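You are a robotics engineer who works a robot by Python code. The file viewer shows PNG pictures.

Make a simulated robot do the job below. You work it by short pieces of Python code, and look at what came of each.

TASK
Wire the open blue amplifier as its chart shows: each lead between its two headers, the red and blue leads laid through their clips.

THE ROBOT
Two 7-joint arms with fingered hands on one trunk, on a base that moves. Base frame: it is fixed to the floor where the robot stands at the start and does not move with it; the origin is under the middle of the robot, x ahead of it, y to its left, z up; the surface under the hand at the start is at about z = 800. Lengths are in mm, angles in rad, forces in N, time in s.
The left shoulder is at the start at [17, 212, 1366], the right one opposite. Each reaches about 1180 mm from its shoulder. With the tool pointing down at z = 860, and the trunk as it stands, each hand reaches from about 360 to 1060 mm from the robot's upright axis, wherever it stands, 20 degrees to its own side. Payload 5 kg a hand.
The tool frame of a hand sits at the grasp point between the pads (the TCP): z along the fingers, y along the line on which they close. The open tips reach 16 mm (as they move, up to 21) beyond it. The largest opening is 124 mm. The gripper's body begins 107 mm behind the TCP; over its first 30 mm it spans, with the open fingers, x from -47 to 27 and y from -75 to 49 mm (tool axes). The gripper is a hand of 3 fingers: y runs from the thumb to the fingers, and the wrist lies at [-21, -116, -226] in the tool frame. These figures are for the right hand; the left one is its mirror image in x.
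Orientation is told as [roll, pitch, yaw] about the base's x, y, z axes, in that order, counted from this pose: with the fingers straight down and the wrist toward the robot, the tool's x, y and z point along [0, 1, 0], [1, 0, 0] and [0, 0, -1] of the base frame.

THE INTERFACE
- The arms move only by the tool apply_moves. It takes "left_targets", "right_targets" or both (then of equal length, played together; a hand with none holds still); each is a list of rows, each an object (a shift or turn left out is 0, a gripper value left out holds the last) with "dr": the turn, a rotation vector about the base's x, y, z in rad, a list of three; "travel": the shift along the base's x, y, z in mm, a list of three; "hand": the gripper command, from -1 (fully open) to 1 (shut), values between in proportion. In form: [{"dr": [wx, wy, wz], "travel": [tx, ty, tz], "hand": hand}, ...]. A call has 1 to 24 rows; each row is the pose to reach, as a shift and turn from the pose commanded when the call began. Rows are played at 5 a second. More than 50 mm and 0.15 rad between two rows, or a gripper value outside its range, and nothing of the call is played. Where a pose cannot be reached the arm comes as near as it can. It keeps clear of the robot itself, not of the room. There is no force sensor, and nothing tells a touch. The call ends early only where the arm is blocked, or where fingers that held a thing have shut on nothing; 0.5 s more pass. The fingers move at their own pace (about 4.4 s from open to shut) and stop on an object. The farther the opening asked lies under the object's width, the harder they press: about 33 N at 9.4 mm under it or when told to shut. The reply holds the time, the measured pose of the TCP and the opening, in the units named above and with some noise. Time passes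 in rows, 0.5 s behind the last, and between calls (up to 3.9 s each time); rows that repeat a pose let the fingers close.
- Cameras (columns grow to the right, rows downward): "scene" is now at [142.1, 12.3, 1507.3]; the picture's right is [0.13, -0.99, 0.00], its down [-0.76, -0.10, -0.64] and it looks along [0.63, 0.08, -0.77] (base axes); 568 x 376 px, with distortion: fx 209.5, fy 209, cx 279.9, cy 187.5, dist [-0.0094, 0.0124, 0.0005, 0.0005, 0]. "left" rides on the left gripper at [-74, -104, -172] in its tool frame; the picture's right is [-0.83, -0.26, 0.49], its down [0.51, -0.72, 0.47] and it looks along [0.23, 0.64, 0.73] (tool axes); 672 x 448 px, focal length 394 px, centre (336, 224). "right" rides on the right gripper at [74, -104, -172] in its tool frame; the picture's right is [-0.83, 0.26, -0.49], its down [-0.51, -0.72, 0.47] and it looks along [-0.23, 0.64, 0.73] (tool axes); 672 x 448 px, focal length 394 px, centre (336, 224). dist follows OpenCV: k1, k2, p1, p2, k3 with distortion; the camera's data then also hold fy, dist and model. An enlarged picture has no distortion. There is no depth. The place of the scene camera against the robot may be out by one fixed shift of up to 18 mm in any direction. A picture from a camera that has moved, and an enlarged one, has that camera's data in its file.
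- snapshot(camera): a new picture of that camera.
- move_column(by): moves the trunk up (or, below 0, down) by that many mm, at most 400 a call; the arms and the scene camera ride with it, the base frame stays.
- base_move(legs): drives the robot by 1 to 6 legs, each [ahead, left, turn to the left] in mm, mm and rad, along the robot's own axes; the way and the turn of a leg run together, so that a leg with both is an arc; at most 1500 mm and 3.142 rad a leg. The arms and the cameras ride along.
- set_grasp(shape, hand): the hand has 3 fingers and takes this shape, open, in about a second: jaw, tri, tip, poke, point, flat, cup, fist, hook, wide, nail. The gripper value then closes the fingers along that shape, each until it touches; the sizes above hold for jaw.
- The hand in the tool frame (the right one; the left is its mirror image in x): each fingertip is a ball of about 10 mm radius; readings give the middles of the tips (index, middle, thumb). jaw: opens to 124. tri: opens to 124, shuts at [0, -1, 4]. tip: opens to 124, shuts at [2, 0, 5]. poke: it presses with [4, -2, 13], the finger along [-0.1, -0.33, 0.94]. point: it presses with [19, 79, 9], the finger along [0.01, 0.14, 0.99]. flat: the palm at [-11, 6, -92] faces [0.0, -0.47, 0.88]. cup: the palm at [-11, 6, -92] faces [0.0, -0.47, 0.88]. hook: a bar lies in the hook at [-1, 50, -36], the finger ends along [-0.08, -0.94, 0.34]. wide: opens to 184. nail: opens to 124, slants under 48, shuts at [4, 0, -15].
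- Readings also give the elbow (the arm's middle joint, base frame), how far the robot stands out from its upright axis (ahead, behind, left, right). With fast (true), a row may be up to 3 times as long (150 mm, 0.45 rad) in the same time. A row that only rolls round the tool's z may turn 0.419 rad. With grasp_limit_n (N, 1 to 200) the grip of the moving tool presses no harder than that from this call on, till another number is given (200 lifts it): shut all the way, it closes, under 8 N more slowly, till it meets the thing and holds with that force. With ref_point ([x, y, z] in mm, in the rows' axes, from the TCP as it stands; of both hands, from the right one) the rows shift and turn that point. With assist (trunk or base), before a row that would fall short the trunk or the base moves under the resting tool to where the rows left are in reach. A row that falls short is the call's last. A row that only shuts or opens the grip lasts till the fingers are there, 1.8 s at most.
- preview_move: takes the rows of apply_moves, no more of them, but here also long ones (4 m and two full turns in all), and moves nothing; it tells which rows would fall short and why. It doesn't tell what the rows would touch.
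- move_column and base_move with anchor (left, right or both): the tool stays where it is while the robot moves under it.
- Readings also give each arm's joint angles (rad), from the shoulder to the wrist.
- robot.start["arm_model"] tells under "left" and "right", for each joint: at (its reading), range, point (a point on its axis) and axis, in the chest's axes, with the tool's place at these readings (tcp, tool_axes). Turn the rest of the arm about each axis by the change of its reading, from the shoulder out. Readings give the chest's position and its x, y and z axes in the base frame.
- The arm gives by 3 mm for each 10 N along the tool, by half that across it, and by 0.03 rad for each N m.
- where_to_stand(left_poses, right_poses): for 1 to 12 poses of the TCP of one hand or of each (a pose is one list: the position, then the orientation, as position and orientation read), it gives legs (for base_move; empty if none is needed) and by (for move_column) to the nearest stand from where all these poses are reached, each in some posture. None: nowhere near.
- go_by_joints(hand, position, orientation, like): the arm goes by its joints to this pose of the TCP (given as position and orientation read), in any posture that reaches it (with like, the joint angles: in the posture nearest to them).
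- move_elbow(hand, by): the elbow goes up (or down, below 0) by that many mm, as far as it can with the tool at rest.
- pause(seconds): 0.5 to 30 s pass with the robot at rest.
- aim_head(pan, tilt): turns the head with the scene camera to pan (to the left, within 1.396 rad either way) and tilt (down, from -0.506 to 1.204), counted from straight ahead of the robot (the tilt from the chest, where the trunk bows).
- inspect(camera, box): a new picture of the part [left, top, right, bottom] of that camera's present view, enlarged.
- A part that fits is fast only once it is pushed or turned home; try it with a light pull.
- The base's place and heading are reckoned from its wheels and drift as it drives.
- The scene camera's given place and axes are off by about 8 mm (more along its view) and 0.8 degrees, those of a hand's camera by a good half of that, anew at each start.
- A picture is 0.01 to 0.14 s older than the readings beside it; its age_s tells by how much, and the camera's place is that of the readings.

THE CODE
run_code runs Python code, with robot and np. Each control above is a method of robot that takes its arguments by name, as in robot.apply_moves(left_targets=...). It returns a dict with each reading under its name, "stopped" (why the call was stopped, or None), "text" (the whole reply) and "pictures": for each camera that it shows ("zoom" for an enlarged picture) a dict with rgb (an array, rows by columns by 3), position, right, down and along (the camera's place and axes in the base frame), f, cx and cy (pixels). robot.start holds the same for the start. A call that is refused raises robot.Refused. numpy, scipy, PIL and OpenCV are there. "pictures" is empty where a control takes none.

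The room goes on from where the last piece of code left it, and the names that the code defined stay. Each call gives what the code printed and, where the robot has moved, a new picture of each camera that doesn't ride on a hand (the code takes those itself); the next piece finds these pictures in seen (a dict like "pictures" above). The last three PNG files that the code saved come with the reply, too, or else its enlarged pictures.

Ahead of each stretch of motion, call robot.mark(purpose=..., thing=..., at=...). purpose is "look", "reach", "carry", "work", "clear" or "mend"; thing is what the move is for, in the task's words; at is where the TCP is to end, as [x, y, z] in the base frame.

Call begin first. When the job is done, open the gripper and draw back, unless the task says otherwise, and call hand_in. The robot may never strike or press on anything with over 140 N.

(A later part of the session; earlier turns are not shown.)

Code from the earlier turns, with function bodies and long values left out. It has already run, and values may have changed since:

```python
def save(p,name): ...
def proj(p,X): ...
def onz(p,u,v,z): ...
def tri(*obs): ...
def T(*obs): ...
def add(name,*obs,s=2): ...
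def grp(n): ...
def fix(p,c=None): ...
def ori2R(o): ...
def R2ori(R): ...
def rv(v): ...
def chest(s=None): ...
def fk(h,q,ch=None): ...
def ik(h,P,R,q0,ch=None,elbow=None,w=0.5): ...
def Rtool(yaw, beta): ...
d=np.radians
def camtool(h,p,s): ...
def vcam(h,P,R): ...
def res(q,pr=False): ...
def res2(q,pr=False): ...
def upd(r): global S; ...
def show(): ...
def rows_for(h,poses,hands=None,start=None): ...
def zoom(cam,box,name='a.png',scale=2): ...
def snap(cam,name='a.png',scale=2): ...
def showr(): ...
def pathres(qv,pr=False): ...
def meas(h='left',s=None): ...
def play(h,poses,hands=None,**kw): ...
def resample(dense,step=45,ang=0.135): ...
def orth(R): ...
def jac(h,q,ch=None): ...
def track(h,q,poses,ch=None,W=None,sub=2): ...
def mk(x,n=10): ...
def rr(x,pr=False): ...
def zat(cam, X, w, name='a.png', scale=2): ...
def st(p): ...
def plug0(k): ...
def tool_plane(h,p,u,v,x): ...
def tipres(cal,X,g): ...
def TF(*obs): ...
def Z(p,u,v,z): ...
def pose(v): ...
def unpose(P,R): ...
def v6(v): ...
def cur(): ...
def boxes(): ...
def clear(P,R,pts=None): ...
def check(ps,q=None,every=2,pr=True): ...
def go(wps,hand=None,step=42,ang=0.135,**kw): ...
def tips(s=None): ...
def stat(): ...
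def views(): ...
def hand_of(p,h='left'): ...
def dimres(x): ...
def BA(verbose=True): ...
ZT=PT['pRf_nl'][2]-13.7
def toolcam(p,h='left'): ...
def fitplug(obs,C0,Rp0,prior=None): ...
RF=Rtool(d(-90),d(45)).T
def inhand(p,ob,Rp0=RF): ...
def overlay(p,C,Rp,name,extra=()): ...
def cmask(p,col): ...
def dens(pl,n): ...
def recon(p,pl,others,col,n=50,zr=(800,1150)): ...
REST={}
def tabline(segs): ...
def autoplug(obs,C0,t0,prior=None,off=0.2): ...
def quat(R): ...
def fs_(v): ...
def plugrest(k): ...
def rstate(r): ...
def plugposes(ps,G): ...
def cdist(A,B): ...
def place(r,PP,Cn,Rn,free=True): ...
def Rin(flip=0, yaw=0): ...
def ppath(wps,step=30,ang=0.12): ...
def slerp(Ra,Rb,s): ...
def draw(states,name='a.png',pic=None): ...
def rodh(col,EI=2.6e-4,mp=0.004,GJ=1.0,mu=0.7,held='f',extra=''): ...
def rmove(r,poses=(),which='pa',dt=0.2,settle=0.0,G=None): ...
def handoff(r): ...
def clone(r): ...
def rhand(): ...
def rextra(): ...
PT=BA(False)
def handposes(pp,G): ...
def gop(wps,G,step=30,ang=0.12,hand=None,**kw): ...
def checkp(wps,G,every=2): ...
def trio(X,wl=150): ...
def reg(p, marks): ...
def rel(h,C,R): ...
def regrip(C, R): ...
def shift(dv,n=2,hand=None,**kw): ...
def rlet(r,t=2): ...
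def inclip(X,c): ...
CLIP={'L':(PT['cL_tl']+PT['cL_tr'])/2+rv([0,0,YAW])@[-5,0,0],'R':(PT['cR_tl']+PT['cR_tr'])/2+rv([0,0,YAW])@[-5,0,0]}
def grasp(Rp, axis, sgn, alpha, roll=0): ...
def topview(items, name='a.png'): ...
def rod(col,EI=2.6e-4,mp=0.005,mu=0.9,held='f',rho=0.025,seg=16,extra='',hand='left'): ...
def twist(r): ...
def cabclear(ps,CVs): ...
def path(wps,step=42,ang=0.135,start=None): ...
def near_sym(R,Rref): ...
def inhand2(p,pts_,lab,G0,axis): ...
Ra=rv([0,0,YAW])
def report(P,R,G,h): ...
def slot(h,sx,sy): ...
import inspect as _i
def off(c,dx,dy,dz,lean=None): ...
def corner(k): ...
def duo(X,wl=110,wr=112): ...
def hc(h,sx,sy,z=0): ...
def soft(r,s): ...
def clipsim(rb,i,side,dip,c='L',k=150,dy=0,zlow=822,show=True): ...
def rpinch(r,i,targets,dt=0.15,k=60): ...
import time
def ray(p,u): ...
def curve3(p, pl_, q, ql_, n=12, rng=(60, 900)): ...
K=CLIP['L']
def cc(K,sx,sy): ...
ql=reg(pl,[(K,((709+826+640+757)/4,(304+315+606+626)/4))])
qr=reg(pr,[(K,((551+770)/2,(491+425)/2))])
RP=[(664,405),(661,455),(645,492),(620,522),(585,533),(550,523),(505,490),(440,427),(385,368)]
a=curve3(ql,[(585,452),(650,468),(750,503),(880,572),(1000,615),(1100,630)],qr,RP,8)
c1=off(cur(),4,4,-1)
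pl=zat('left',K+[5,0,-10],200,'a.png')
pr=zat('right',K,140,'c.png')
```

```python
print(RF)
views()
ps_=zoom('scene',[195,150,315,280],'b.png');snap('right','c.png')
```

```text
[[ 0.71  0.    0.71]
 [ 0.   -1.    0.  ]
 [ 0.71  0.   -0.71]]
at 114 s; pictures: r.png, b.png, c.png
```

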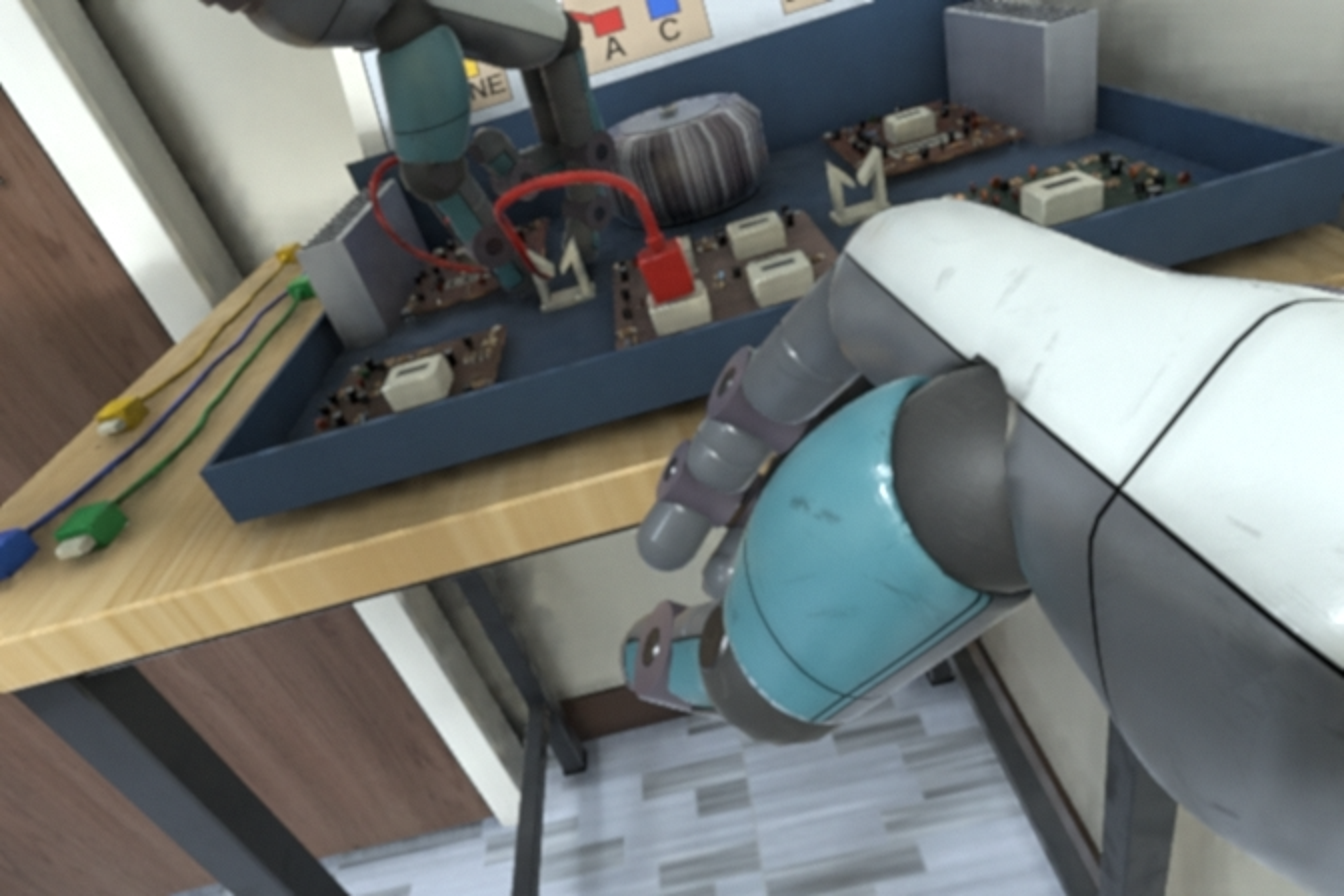

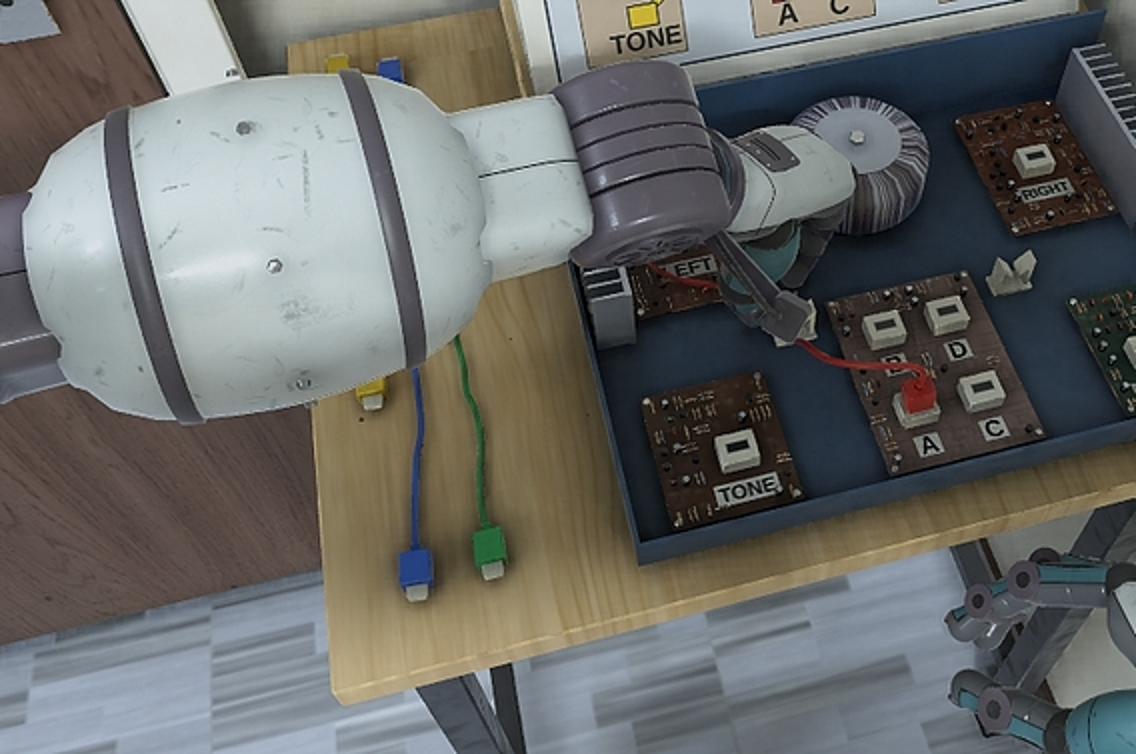

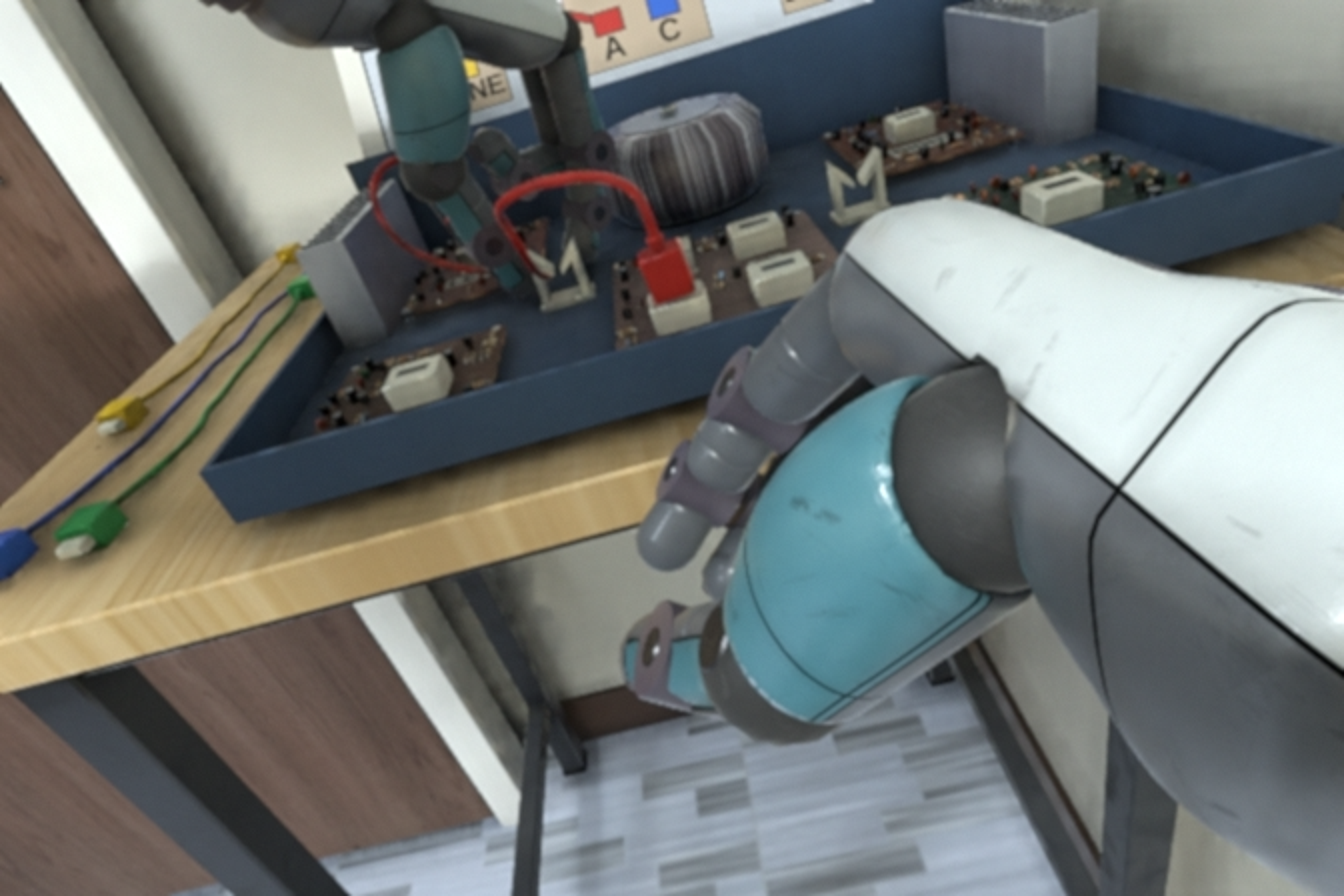

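```python
def caps(X,r=1.8): return ''.join(f'<geom type="capsule" size="{r/1000}" fromto="{fs_(np.array(a)/1000)} {fs_(np.array(b)/1000)}"/>' for a,b in zip(X[:-1],X[1:]))
def pbox(C,R): return f'<geom type="box" size="0.01 0.009 0.007" pos="{fs_(np.array(C)/1000)}" quat="{fs_(quat(R))}"/>'
REDC=np.array([(566,-133,850),(567,-130,875),(573,-115,888),(585,-90,888),(603,-73,870),(620,-70,843),(644,-69,827),(670,-55,828),(690,-30,835),(700,5,852),(715,22,878),(728,5,890),(732,-12,872),(732,-14,850)],float)
def lead(c): return caps(np.c_[REST[c],np.full(len(REST[c]),ZT+2)])+pbox(*plugrest(c+'f'))+pbox(*plugrest(c+'n'))
EXR=caps(REDC)+pbox(PT['hA']+[0,0,10],Rin())+pbox(PT['hLEFT']+[0,0,10],Rin())+rextra()
def ptell(r):
    X,C,R=rstate(r);return f'free plug {C.round()} head {np.degrees(np.arctan2(R[1,0],R[0,0])):.0f} pitch {np.degrees(np.arcsin(R[2,0])):.0f} roll {np.degrees(np.arctan2(R[2,1],R[2,2])):.0f} tw {twist(r)}'
Cb,Rb=plugrest('Bf');pk=[Cb[0]-2,Cb[1],807,-91.4,45,0];P,R=pose(pk);GB=(R.T@(Cb-P),R.T@Rb)
hC=PT['hC']
WB=[[945,170,850,-91,40,0],[860,150,960,-90,15,0],[720,40,1010,-88,-20,0],[600,-130,950,-88.3,-42,0],[hC[0],hC[1],870,-88.3,-45,0],[hC[0],hC[1],841.5,-88.3,-45,0]]
psB=path(WB,start=pk);print(len(psB))
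res={}
for EI,mp,mu in[(1.1e-4,.005,1.0),(1.1e-4,.003,.6),(1.6e-4,.005,1.0),(0.8e-4,.008,1.0)]:
    r=rod('B',EI,mp,mu,'f',extra=EXR+lead('G')+lead('Y'));rmove(r,settle=.3);its=[]
    for i,pp in enumerate(plugposes(psB,GB)):
        rmove(r,[pp],0,G=GB)
        if i in(7,12,16): its.append((rstate(r),psB[i]))
    handoff(r);rmove(r,settle=1.5);its.append((rstate(r),None));print(EI,mp,mu,ptell(r));res[EI,mp,mu]=r,its
topview(res[1.1e-4,.005,1.0][1])
```

```text
18
0.00011 0.005 1.0 free plug [ 472. -168.  518.] head -125 pitch -86 roll 63 tw 1
0.00011 0.003 0.6 free plug [ 479. -166.  520.] head -102 pitch -87 roll 90 tw 0
0.00016 0.005 1.0 free plug [ 472. -165.  525.] head -127 pitch -86 roll 71 tw -3
8e-05 0.008 1.0 free plug [ 475. -172.  510.] head -112 pitch -87 roll 64 tw 7
at 114 s; pictures: a.png
```

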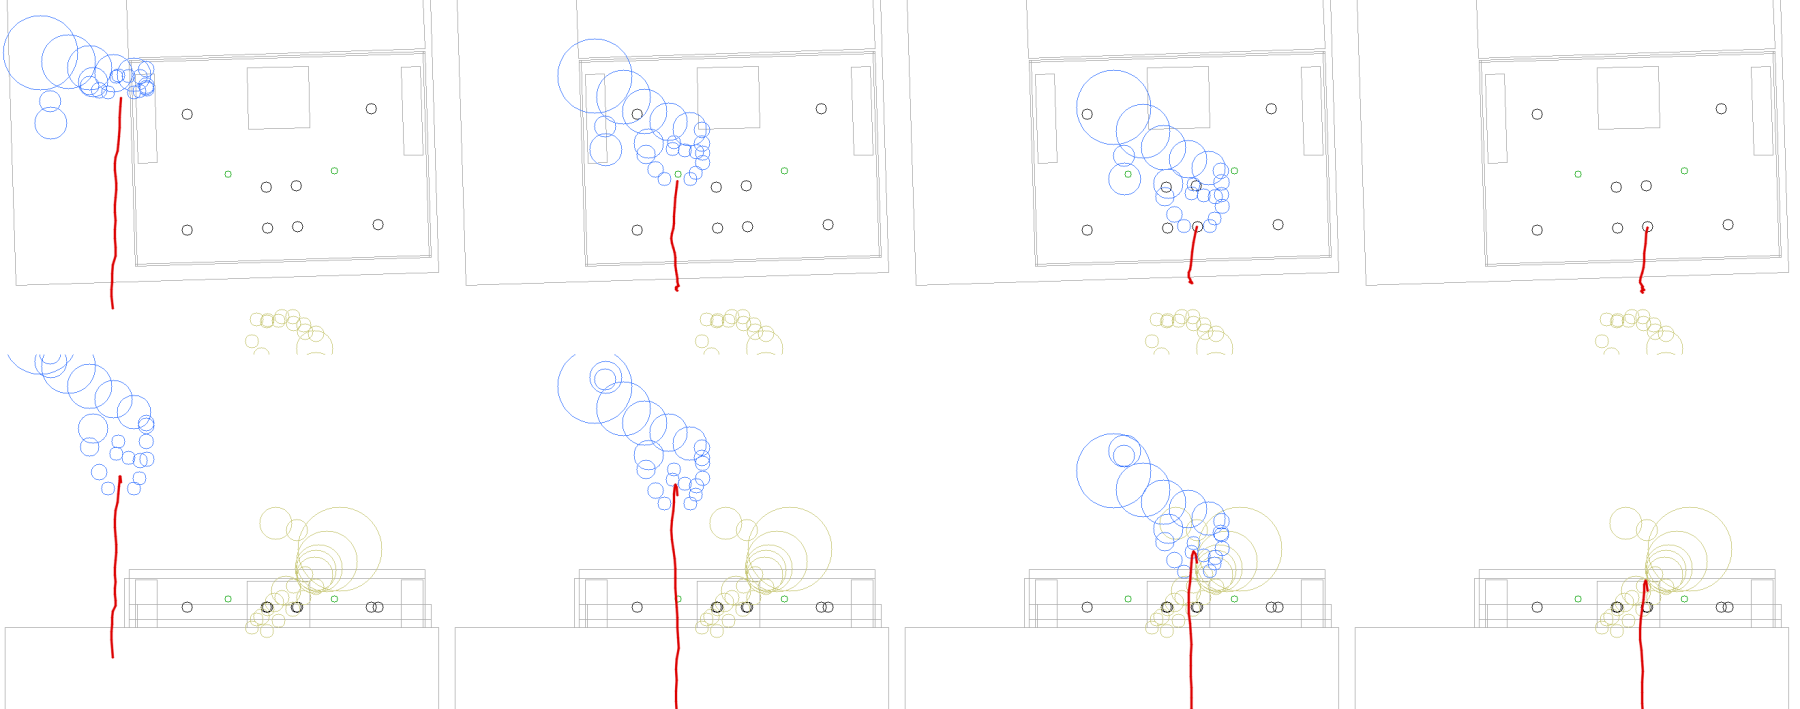

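```python
import os;print(os.cpu_count())
EXB=EXR+lead('G')+lead('Y')
PAR=[(1.1e-4,.005,1.0),(1.1e-4,.003,.7),(1.8e-4,.005,1.0),(0.9e-4,.008,1.0)]
RB=[rod('B',*p,'f',extra=EXB) for p in PAR]
for r in RB: rmove(r,settle=.3);print(ptell(r))
def carry(r0,ps,G,keep=(),pr=False):
    r=clone(r0);its=[]
    for i,pp in enumerate(plugposes(ps,G)):
        rmove(r,[pp],0,G=G)
        if pr: print(i,pp[0].round(),ptell(r))
        if i in keep: its.append((rstate(r),ps[i]))
    rmove(r,settle=1.0);handoff(r);rmove(r,settle=.5);its.append((rstate(r),None));return r,its
r,its=carry(RB[0],psB[:9],GB,pr=True)
WB=[[955,170,850,-91,42,0],[930,140,980,-90,20,0],[800,-10,1050,-88,-10,0],[650,-130,990,-88.3,-38,0],[hC[0],hC[1],880,-88.3,-45,0],[hC[0],hC[1],841.5,-88.3,-45,0]]
psB=path(WB,start=pk);t0=time.time();r,its=carry(RB[0],psB,GB,(7,11,15),pr=True);topview(its);print(time.time()-t0)
```

```text
2
free plug [539. 188. 807.] head 178 pitch 2 roll -0 tw 0
free plug [539. 188. 807.] head 178 pitch 3 roll -0 tw 0
free plug [539. 188. 807.] head 178 pitch 2 roll -0 tw 0
free plug [538. 188. 806.] head 178 pitch 0 roll -0 tw 0
0 [948. 170. 846.] free plug [535. 183. 807.] head -178 pitch 5 roll -0 tw -1
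1 [931. 168. 883.] free plug [529. 176. 808.] head -176 pitch 5 roll -4 tw 3
2 [908. 163. 916.] free plug [520. 172. 808.] head -178 pitch 6 roll -0 tw -2
3 [880. 156. 945.] free plug [504. 169. 808.] head -179 pitch 1 roll -0 tw -1
4 [852. 146. 964.] free plug [490. 159. 807.] head -179 pitch 0 roll -0 tw -1
5 [824. 131. 979.] free plug [473. 149. 806.] head -171 pitch -9 roll 1 tw 1
6 [794. 109. 991.] free plug [461. 130. 781.] head 177 pitch -45 roll -6 tw 2
7 [ 764.   83. 1001.] free plug [458.  96. 770.] head -174 pitch -55 roll -2 tw 5
8 [ 735.   54. 1007.] free plug [466.  66. 751.] head -166 pitch -73 roll 19 tw -7
0 [957. 170. 848.] free plug [544. 181. 807.] head -178 pitch 5 roll -2 tw 1
1 [954. 167. 889.] free plug [554. 173. 808.] head -176 pitch 6 roll -0 tw -1
2 [948. 159. 929.] free plug [564. 166. 807.] head -179 pitch 4 roll -2 tw 0
3 [937. 147. 966.] free plug [571. 160. 807.] head -177 pitch -0 roll -3 tw 1
4 [921. 128. 993.] free plug [575. 156. 809.] head 174 pitch -2 roll 14 tw -18
5 [ 898.   99. 1013.] free plug [572. 139. 813.] head 180 pitch 0 roll 17 tw -17
6 [ 873.   69. 1029.] free plug [563. 100. 807.] head 176 pitch -4 roll 0 tw -3
7 [ 847.   39. 1040.] free plug [537.  73. 810.] head 178 pitch -21 roll 3 tw -4
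8 [ 818.    8. 1047.] free plug [524.  72. 810.] head 178 pitch -24 roll -1 tw 0
9 [ 788.  -21. 1047.] free plug [502.  75. 813.] head 164 pitch -32 roll 25 tw -25
10 [ 757.  -49. 1041.] free plug [477.  46. 803.] head 169 pitch -46 roll -6 tw 15
11 [ 726.  -75. 1030.] free plug [469.  -2. 771.] head 170 pitch -64 roll -6 tw 11
12 [ 695.  -99. 1015.] free plug [468. -45. 741.] head -180 pitch -76 roll 11 tw 4
13 [ 664. -121.  997.] free plug [478. -85. 708.] head -137 pitch -85 roll 69 tw -9
14 [ 633. -140.  976.] free plug [ 481. -119.  676.] head -124 pitch -85 roll 93 tw -16
15 [ 605. -156.  950.] free plug [ 483. -140.  639.] head -117 pitch -86 roll 95 tw -12
16 [ 580. -169.  919.] free plug [ 488. -152.  599.] head -102 pitch -88 roll 106 tw -8
17 [ 567. -177.  881.] free plug [ 497. -160.  559.] head -56 pitch -87 roll 155 tw -8
18 [ 566. -177.  840.] free plug [ 499. -161.  519.] head -36 pitch -84 roll 165 tw -2
0.9362051486968994
at 114 s; pictures: a.png
```

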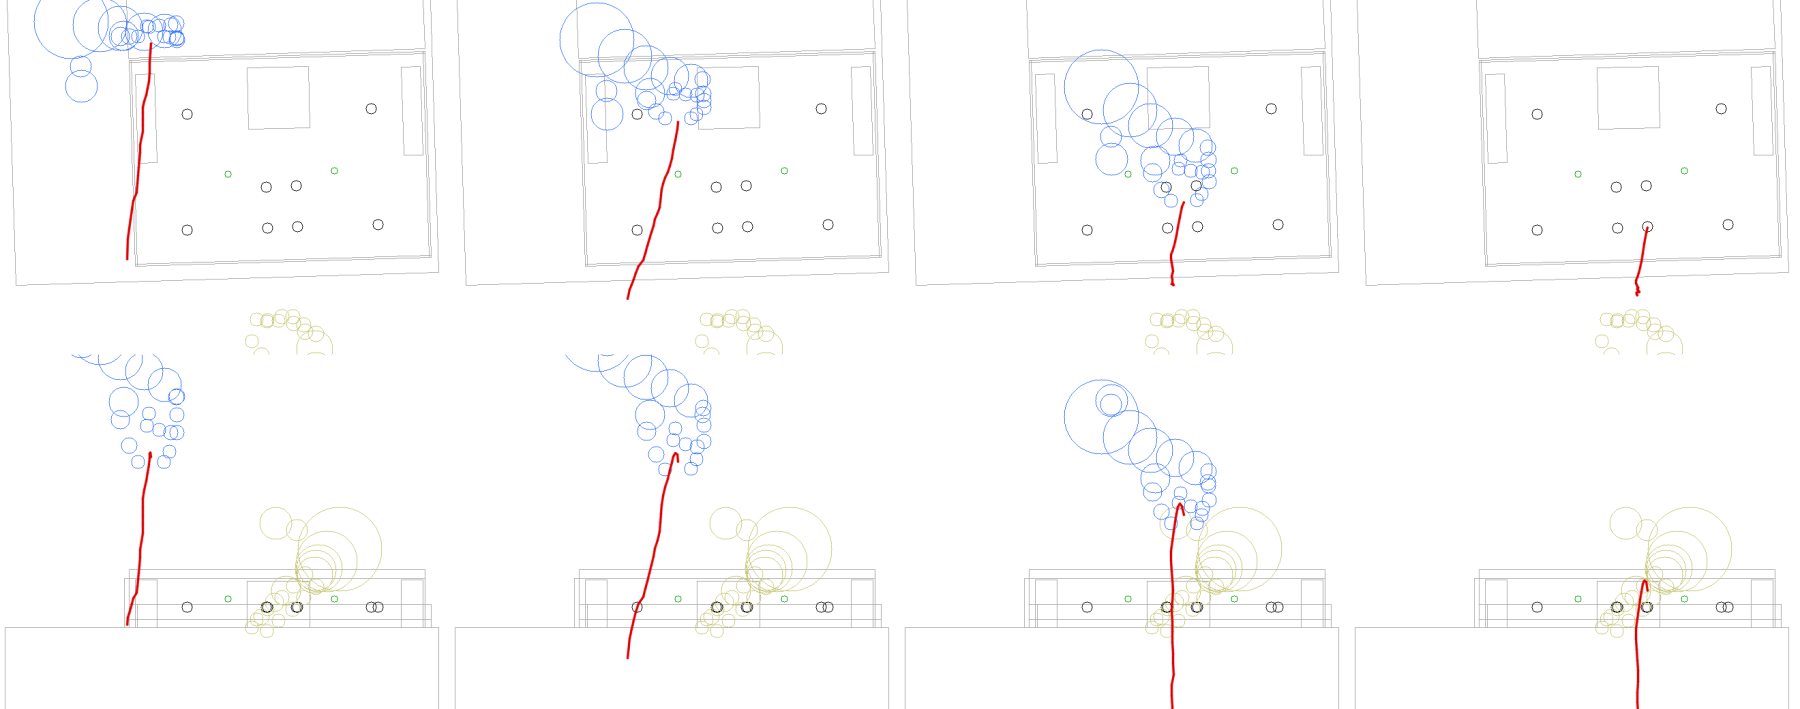

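```python
src=_i.getsource(rod)
old='''<body name="pa" mocap="true" pos="{fs_(Ca/1000)}" quat="{fs_(quat(Ra))}">{pg}{s_}</body>'''
new='''<body name="pa" mocap="true" pos="{fs_(Ca/1000)}" quat="{fs_(quat(Ra))}"/><body name="ra" gravcomp="1" pos="{fs_(Ca/1000)}" quat="{fs_(quat(Ra))}"><freejoint/><inertial pos="0 0 0" mass="1" diaginertia="0.01 0.01 0.01"/><geom type="box" size="0.01 0.009 0.007" contype="0" conaffinity="2"/>{s_}</body>'''
assert old in src
src=src.replace(old,new).replace('</equality>','<weld body1="pa" body2="ra" solref="0.01 1"/></equality>');exec(src)
def twist(r): q=r['d'].qpos[-4*(r['n']+1):].reshape(-1,4);return round(float(np.degrees(2*np.arctan2(q[:,1],q[:,0]).sum())))
RB=[rod('B',*p,'f',extra=EXB) for p in PAR]
for r in RB: rmove(r,settle=.3);print(ptell(r))
WB=[[945,170,850,-91,40,0],[860,150,960,-90,15,0],[720,40,1010,-88,-20,0],[600,-130,950,-88.3,-42,0],[hC[0],hC[1],870,-88.3,-45,0],[hC[0],hC[1],841.5,-88.3,-45,0]]
psB=path(WB,start=pk);r,its=carry(RB[0],psB,GB,(7,11,15),pr=True);topview(its)
for r0_ in RB: print(ptell(carry(r0_,psB,GB)[0]))
```

```text
free plug [539. 188. 807.] head 178 pitch 2 roll -0 tw 0
free plug [539. 188. 807.] head 178 pitch 3 roll -0 tw 0
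free plug [539. 188. 807.] head 178 pitch 2 roll -0 tw 0
free plug [538. 188. 806.] head 178 pitch 0 roll -0 tw 0
0 [948. 170. 846.] free plug [538. 188. 806.] head 178 pitch 0 roll -0 tw 0
1 [931. 168. 883.] free plug [538. 188. 806.] head 178 pitch 0 roll 0 tw 1
2 [908. 163. 916.] free plug [538. 188. 806.] head 178 pitch 0 roll 0 tw 1
3 [880. 156. 945.] free plug [538. 188. 806.] head 178 pitch 0 roll 0 tw 0
4 [852. 146. 964.] free plug [538. 188. 806.] head 178 pitch 0 roll -0 tw -2
5 [824. 131. 979.] free plug [538. 188. 806.] head 178 pitch 0 roll -0 tw -8
6 [794. 109. 991.] free plug [539. 188. 807.] head 178 pitch 1 roll -0 tw -14
7 [ 764.   83. 1001.] free plug [539. 188. 807.] head 179 pitch 3 roll -0 tw -17
8 [ 735.   54. 1007.] free plug [540. 189. 807.] head 174 pitch 5 roll -0 tw -28
9 [ 706.   24. 1007.] free plug [544. 192. 807.] head 151 pitch 2 roll -0 tw -41
10 [ 681.   -8. 1001.] free plug [551. 192. 806.] head 117 pitch 0 roll -0 tw -49
11 [658. -41. 992.] free plug [552. 192. 806.] head 113 pitch 0 roll -0 tw -36
12 [637. -73. 979.] free plug [552. 192. 806.] head 113 pitch 0 roll -0 tw -8
13 [ 616. -105.  964.] free plug [553. 192. 806.] head 113 pitch 0 roll -0 tw 25
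14 [ 596. -135.  944.] free plug [553. 192. 806.] head 113 pitch 0 roll 0 tw 56
15 [ 579. -159.  916.] free plug [553. 192. 806.] head 113 pitch -0 roll 0 tw 78
16 [ 567. -175.  880.] free plug [553. 191. 806.] head 113 pitch -0 roll 0 tw 90
17 [ 566. -177.  840.] free plug [553. 191. 806.] head 113 pitch -0 roll 0 tw 90
free plug [557. 193. 810.] head 112 pitch 0 roll 29 tw 62
free plug [569. 193. 808.] head 90 pitch -0 roll 90 tw -4
free plug [562. 190. 808.] head 90 pitch -0 roll 90 tw -6
free plug [546. 191. 806.] head 128 pitch -0 roll 0 tw 96
at 114 s; pictures: a.png
```

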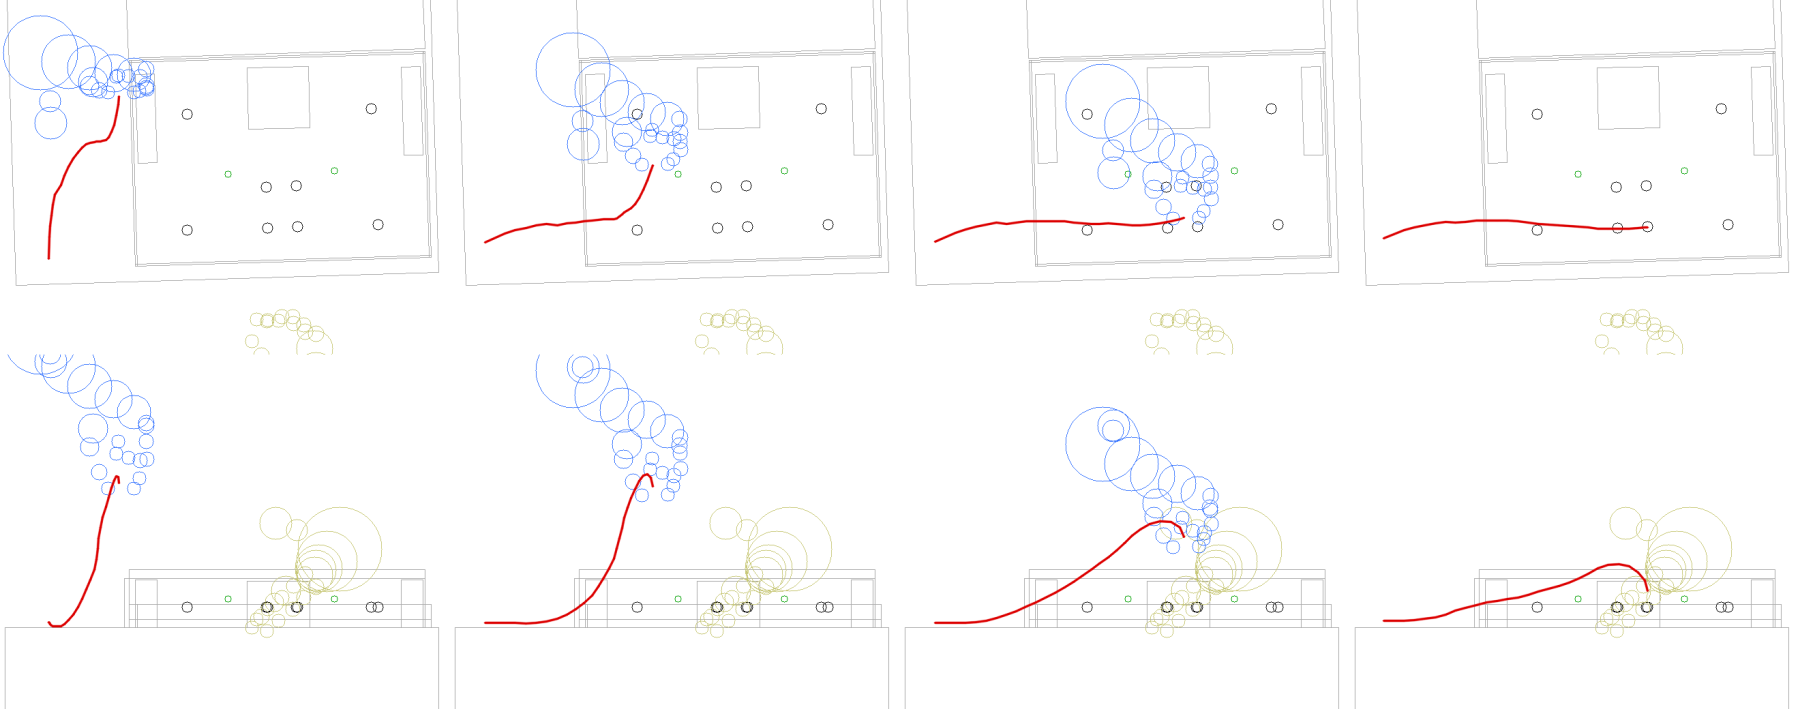

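```python
WB=[[948,170,850,-91,41,0],[890,120,965,-85,15,0],[750,-30,1010,-70,-20,0],[610,-140,950,-62,-42,0],[hC[0],hC[1],880,-88.3,-45,0],[hC[0],hC[1],841.5,-88.3,-45,0]]
psB=path(WB,start=pk);RB1=[carry(r0_,psB,GB)[0] for r0_ in RB]
for r in RB1: print(ptell(r))
hR=PT['hRIGHT']
def second(r0,pk,W,keep=()):
    r=clone(r0);X,C,Rq=rstate(r);P,R=pose(pk);G=(R.T@(C-P),R.T@Rq);i=r['m'].body('mb').mocapid[0]
    r['d'].mocap_pos[i]=C/1000;r['d'].mocap_quat[i]=quat(Rq);r['d'].eq_active[0]=1;ps=path(W,start=pk);its=[]
    for j,pp in enumerate(plugposes(ps,G)):
        rmove(r,[pp],1,G=G)
        if j in keep: its.append((rstate(r),ps[j]))
    rmove(r,settle=1.0);its.append((rstate(r),ps[-1]));handoff(r);rmove(r,settle=2);its.append((rstate(r),None));return r,its
RB2=[];ii=[]
for r in RB1[:3]:
    X,C,Rq=rstate(r);hd=np.degrees(np.arctan2(Rq[1,0],Rq[0,0]))
    pk2=[*(C-2*Rq[:,0]),hd-90,45,0]
    W2=[[C[0]+5,C[1]-15,860,hd-90,38,0],[680,40,980,0,5,0],[760,-170,970,1.7,-30,0],[hR[0],hR[1],880,1.7,-45,0],[hR[0],hR[1],841.5,1.7,-45,0]]
    r2,its=second(r,pk2,W2,(8,12));RB2.append(r2);ii.append(its);print(ptell(r2),rstate(r2)[0][3::3].round().tolist())
topview(ii[0])
```

```text
free plug [557. 184. 808.] head 104 pitch -0 roll 90 tw 12
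free plug [577. 178. 808.] head 98 pitch -0 roll 90 tw 21
free plug [553. 178. 808.] head 91 pitch -0 roll 90 tw -1
free plug [542. 179. 806.] head 128 pitch -0 roll 0 tw 81
free plug [ 741. -285.  839.] head -88 pitch -90 roll -89 tw 136 [[566.0, -142.0, 883.0], [574.0, -97.0, 889.0], [614.0, -86.0, 882.0], [648.0, -117.0, 877.0], [671.0, -158.0, 874.0], [693.0, -199.0, 877.0], [714.0, -241.0, 881.0], [737.0, -279.0, 868.0]]
free plug [ 741. -285.  839.] head -88 pitch -90 roll -90 tw 106 [[575.0, -148.0, 886.0], [598.0, -112.0, 872.0], [629.0, -107.0, 838.0], [665.0, -128.0, 820.0], [688.0, -168.0, 828.0], [704.0, -204.0, 853.0], [718.0, -241.0, 878.0], [738.0, -279.0, 868.0]]
free plug [ 741. -285.  839.] head -88 pitch -90 roll -90 tw 178 [[575.0, -196.0, 893.0], [592.0, -238.0, 906.0], [609.0, -281.0, 905.0], [626.0, -325.0, 907.0], [665.0, -348.0, 917.0], [709.0, -339.0, 926.0], [735.0, -308.0, 909.0], [741.0, -285.0, 869.0]]
at 114 s; pictures: a.png
```

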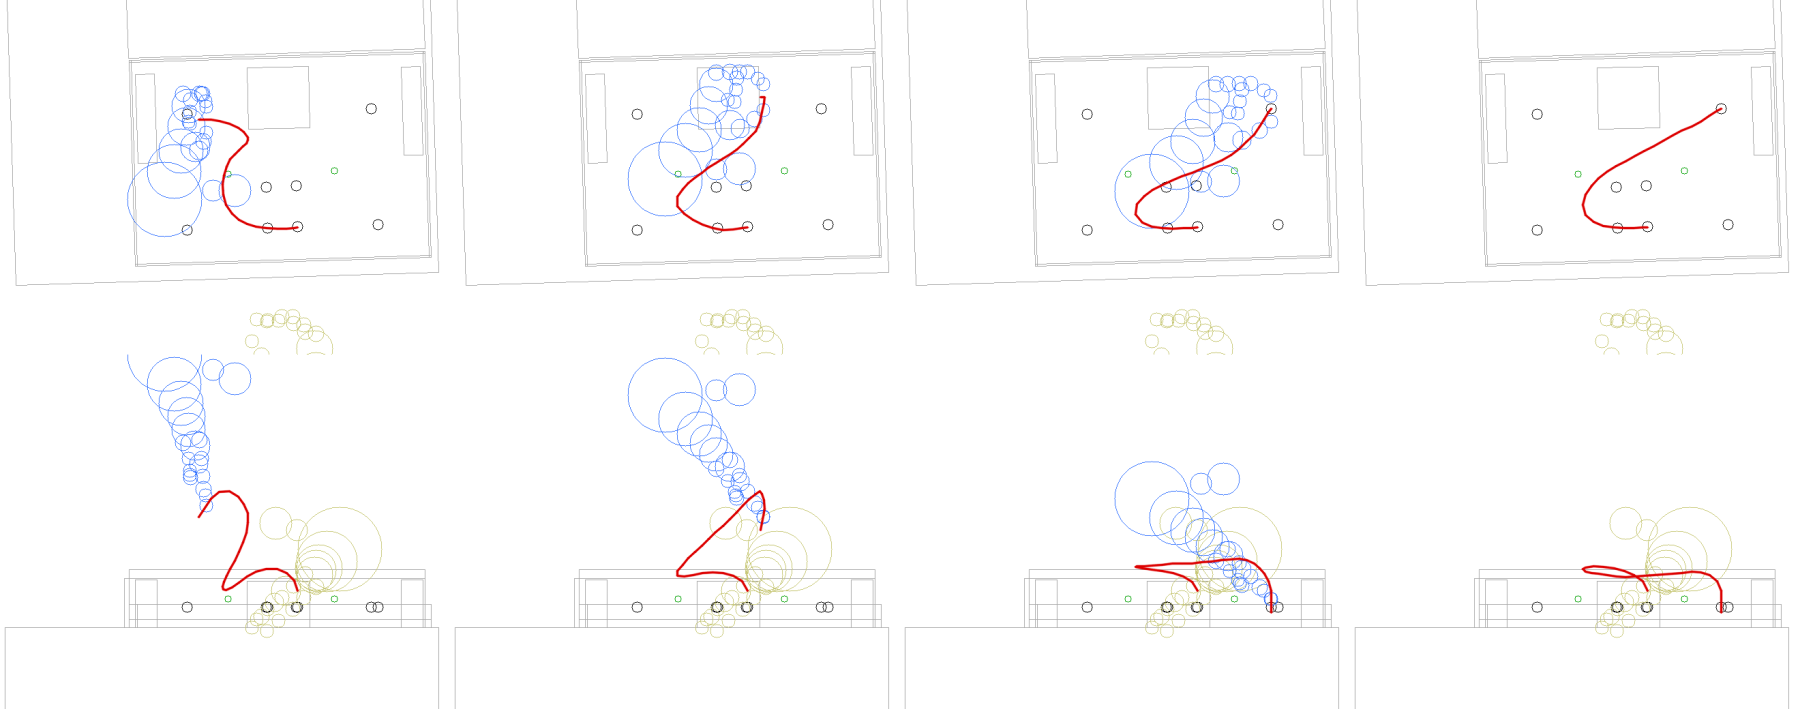

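```python
def clipsim(rb,i,side,dip,c='L',k=150,dy=0,zlow=826,lift=45,az=0):
    r=clone(rb);r['d'].xfrc_applied[:]=0;X=rstate(r)[0];u0=X[i+1]-X[i-1];u0/=np.linalg.norm(u0)
    u1=rv([0,0,d(az)])@Ra@np.array([np.cos(d(dip)),0,side*np.sin(d(dip))]);T=CLIP[c]+Ra@[side*21,0,0]
    tg=[]
    for s in np.linspace(0,1,9)[1:]:
        u=u0*(1-s)+u1*s;tg.append((X[i]*(1-s)+np.r_[T[:2],862]*s+[0,0,lift*np.sin(np.pi*s)],u/np.linalg.norm(u)))
    rpinch(r,i,tg+tg[-1:]*3,k=k);a=inclip(rstate(r)[0],c)
    tg=[(np.r_[T[:2],z],u1) for z in np.linspace(855,zlow,5)]+[(np.r_[T[:2],zlow]+[0,dy,0],u1)]*3
    rpinch(r,i,tg,k=k);b=inclip(rstate(r)[0],c);s1=rstate(r)
    rlet(r,2);e=inclip(rstate(r)[0],c)
    print(i,side,dip,'above',[x[:2] for x in a],'down',[x[:2] for x in b],'free',[x[:2] for x in e])
    return r
oo=[]
for r in RB2:
    for i in(12,14): oo.append(clipsim(r,i,1,22,'R'))
topview([(rstate(o),None) for o in oo[:4]])
c0=cur().copy()
W=[off(c0,-1,3,20),[668,-60,905,-56,4,0],[760,70,945,-72,22,0],[890,165,880,-90,43,0],[pk[0]-25,pk[1],pk[2]+28,-91.4,45,0]]
ps=path(W);q=check(ps);print(cabclear(ps,[REDC]));q=check(path([pk],start=W[-1]),q);q=check(psB,q);print(cabclear(psB,[REDC]))
```

```text
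12 1 22 above [([9.2, 6.4], -48)] down [([3.9, -5.6], -30)] free [([-79.0, 7.3], -52)]
14 1 22 above [([11.3, 2.9], -51)] down [([6.2, -1.9], -42)] free [([71.9, 9.8], -40)]
12 1 22 above [([8.6, 7.0], -47)] down [([0.4, -11.6], -16)] free [([0.6, -11.0], -43)]
14 1 22 above [([11.3, 3.0], -51)] down [([4.9, -3.8], -38)] free [([-44.7, 13.1], -47)]
12 1 22 above [([16.5, 3.8], -60)] down [([16.7, 16.6], -51)] free [([19.8, 23.7], -54)]
14 1 22 above [([18.0, 0.2], -62)] down [([25.0, -22.5], -65)] free [([125.7, 59.3], -1)]
1 [668 -60 905 -56   4   0] [ 1.31  0.42 -1.58  1.88  0.73 -0.99  0.6 ] [ 532  474 1177] err 0.0 [(48, 'trafo', 0), (72, 'sinkL', 5)]
3 [706   2 936 -64  12   0] [ 1.41  0.53 -1.62  1.92  0.79 -0.92  0.38] [ 528  522 1222] err 0.0 [(58, 'sinkL', 5), (99, 'wallB', 0)]
5 [756  66 945 -71  21   0] [ 1.47  0.63 -1.66  1.9   0.8  -0.8   0.16] [ 512  565 1250] err 0.0 [(66, 'sinkL', 0), (67, 'wallB', 0)]
7 [814 121 929 -81  32   0] [ 1.49  0.71 -1.73  1.82  0.77 -0.57 -0.11] [ 494  595 1261] err 0.0 [(44, 'chart', 0), (46, 'wallB', 0)]
9 [874 160 892 -89  42   0] [ 1.49  0.71 -1.83  1.65  0.78 -0.29 -0.33] [ 493  596 1261] err 0.0 [(45, 'chart', 2), (58, 'riser', 1)]
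11 [929 171 835 -91  45   0] [ 1.5   0.6  -1.97  1.4   0.83 -0.05 -0.41] [ 520  553 1251] err 0.0 [(26, 'table', 0), (49, 'riser', 2)]
[(28, 5), (59, 5), (54, 5), (40, 0), (42, 0), (65, 0), (92, 1), (110, 2), (127, 3), (138, 4), (151, 4), (164, 4)]
0 [954 171 807 -91  45   0] [ 1.52  0.51 -2.07  1.26  0.88  0.05 -0.38] [ 539  519 1250] err 0.0 [(-2, 'table', 0), (48, 'riser', 2)]
1 [937 164 888 -90  35   0] [ 1.89  0.39 -2.5   1.39  1.04  0.15 -0.05] [ 573  473 1400] err 0.0 [(47, 'chart', 4), (59, 'riser', 1)]
3 [904 133 952 -86  20   0] [ 2.03  0.32 -2.54  1.42  0.09  0.25  1.23] [ 572  445 1468] err 0.0 [(16, 'chart', 2), (80, 'riser', 0)]
5 [860  88 983 -82   5   0] [ 2.1   0.24 -2.56  1.42  0.03  0.41  1.6 ] [ 573  407 1501] err 0.0 [(15, 'chart', 0), (101, 'wallB', 0)]
7 [ 806   27 1003  -75   -8    0] [ 2.13  0.17 -2.56  1.45  0.12  0.49  1.83] [ 574  372 1516] err 0.0 [(69, 'chart', 12), (109, 'wallB', 0)]
9 [ 747  -33 1010  -70  -21    0] [ 2.12  0.13 -2.52  1.5   0.23  0.51  1.97] [ 578  353 1513] err 0.0 [(114, 'chart', 12), (129, 'wallB', 0)]
11 [682 -85 993 -65 -32   0] [ 2.05  0.13 -2.46  1.56  0.32  0.47  2.04] [ 587  349 1481] err 0.0 [(117, 'trafo', 0), (147, 'sinkL', 5)]
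13 [ 621 -131  959  -62  -41    0] [ 1.92  0.13 -2.38  1.6   0.38  0.39  2.04] [ 598  348 1424] err 0.0 [(110, 'trafo', 12), (137, 'floor', 5)]
15 [ 584 -162  924  -73  -44    0] [ 1.84  0.01 -2.4   1.46  0.33  0.57  2.02] [ 602  292 1386] err 0.0 [(99, 'wallF', 5), (100, 'trafo', 12)]
17 [ 567 -177  883  -88  -45    0] [ 1.75 -0.14 -2.45  1.23  0.24  0.84  1.99] [ 594  223 1342] err 0.0 [(60, 'wallF', 5), (62, 'floor', 5)]
18 [ 567 -177  841  -88  -45    0] [ 1.68 -0.16 -2.47  1.14  0.22  0.86  1.97] [ 589  215 1305] err 0.0 [(20, 'floor', 5), (32, 'table', 5)]
[(184, 4), (189, 4), (198, 4), (196, 2), (185, 0), (163, 0), (143, 0), (128, 0), (114, 5), (110, 5), (112, 5), (123, 5), (94, 5), (67, 5), (43, 5), (33, 5), (25, 5), (15, 6), (7, 6)]
at 114 s; pictures: a.png
```

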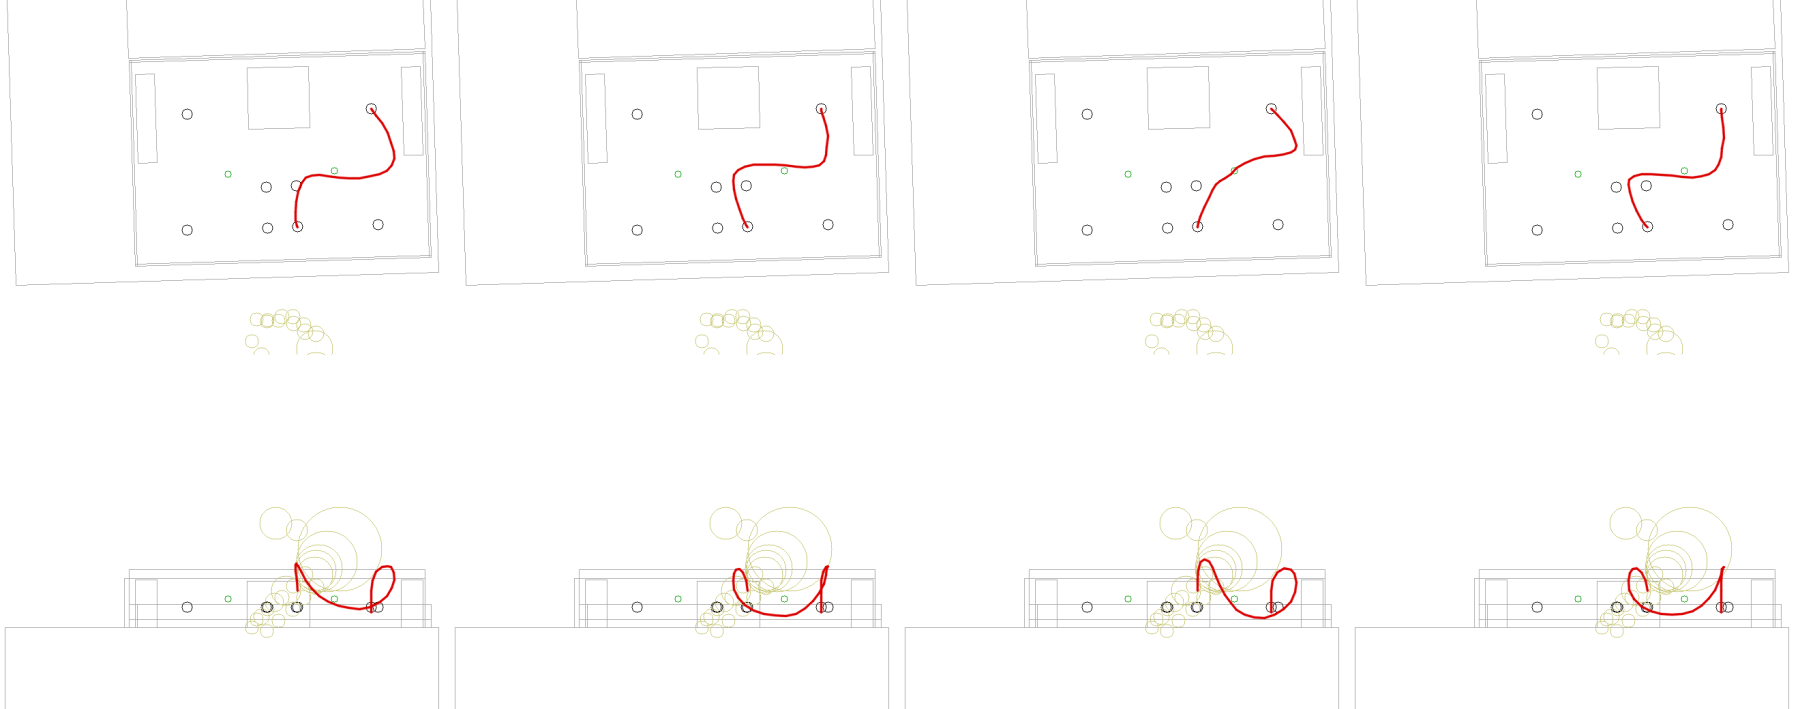

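```python
oo=[]
for r0_ in (RB2[0],RB2[2]):
    r=clone(r0_);X,C,Rq=rstate(r);rpinch(r,12,[(np.array([650,-230,970.]),np.array([.85,-.52,0]))]*2,dt=.6)
    for k in(1,2,3):
        r['d'].xfrc_applied[:]=0
        rmove(r,[(C,rv([0,0,-d(180*(k-1)+a)])@Rq) for a in range(20,181,20)],1,settle=1.5);print('nominal',244-180*k,'tw',twist(r),rstate(r)[0][12].round())
        for i in(12,14): o=clipsim(r,i,1,22,'R')
        oo.append(o)
topview([(rstate(o),None) for o in oo[:4]])
```

```text
nominal 64 tw 46 [ 702. -126.  867.]
12 1 22 above [([10.4, 8.0], -52)] down [([-0.0, -14.9], -7)] free [([0.9, -10.2], -13)]
14 1 22 above [([10.2, 7.1], -52)] down [([2.9, -5.8], -26)] free [([69.3, 27.0], -49), ([32.2, -0.8], -110), ([-58.5, 24.1], -48)]
nominal -116 tw -83 [ 714. -131.  867.]
12 1 22 above [([-4.1, 17.9], 16)] down [([-0.6, -13.8], 1)] free [([-0.2, -10.0], 22)]
14 1 22 above [([-4.4, 13.1], 19)] down [([-3.9, -21.7], 16)] free [([-3.1, -25.7], 32)]
nominal -296 tw -196 [ 729. -162.  867.]
12 1 22 above [([-5.6, 16.6], 22)] down [([-1.1, -9.6], 10)] free [([36.6, 24.0], -2)]
14 1 22 above [([-3.5, 13.2], 16)] down [([-3.1, -21.4], 13)] free [([-2.4, -25.7], 26)]
nominal 64 tw 68 [ 674. -179.  975.]
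12 1 22 above [([14.2, 9.4], -57)] down [([2.0, -7.8], -20)] free [([90.9, 21.8], -9)]
14 1 22 above [([15.1, 6.4], -60)] down [([4.3, -4.2], -29)] free [([62.9, 130.5], -33)]
nominal -116 tw -107 [ 693. -150.  952.]
12 1 22 above [([-5.5, 19.1], 17)] down [([-2.0, -6.1], 5)] free [([13.3, 22.6], 21)]
14 1 22 above [([-5.5, 14.5], 20)] down [([-2.5, -7.3], 12)] free [([-53.2, 122.8], -11)]
nominal -296 tw -192 [ 729. -171.  878.]
12 1 22 above [([-6.7, 17.9], 23)] down [([-3.3, -5.9], 15)] free [([36.5, 44.2], -3)]
14 1 22 above [([-4.8, 14.2], 18)] down [([-2.4, -7.9], 13)] free [([-1.1, -7.3], 36)]
at 114 s; pictures: a.png
```

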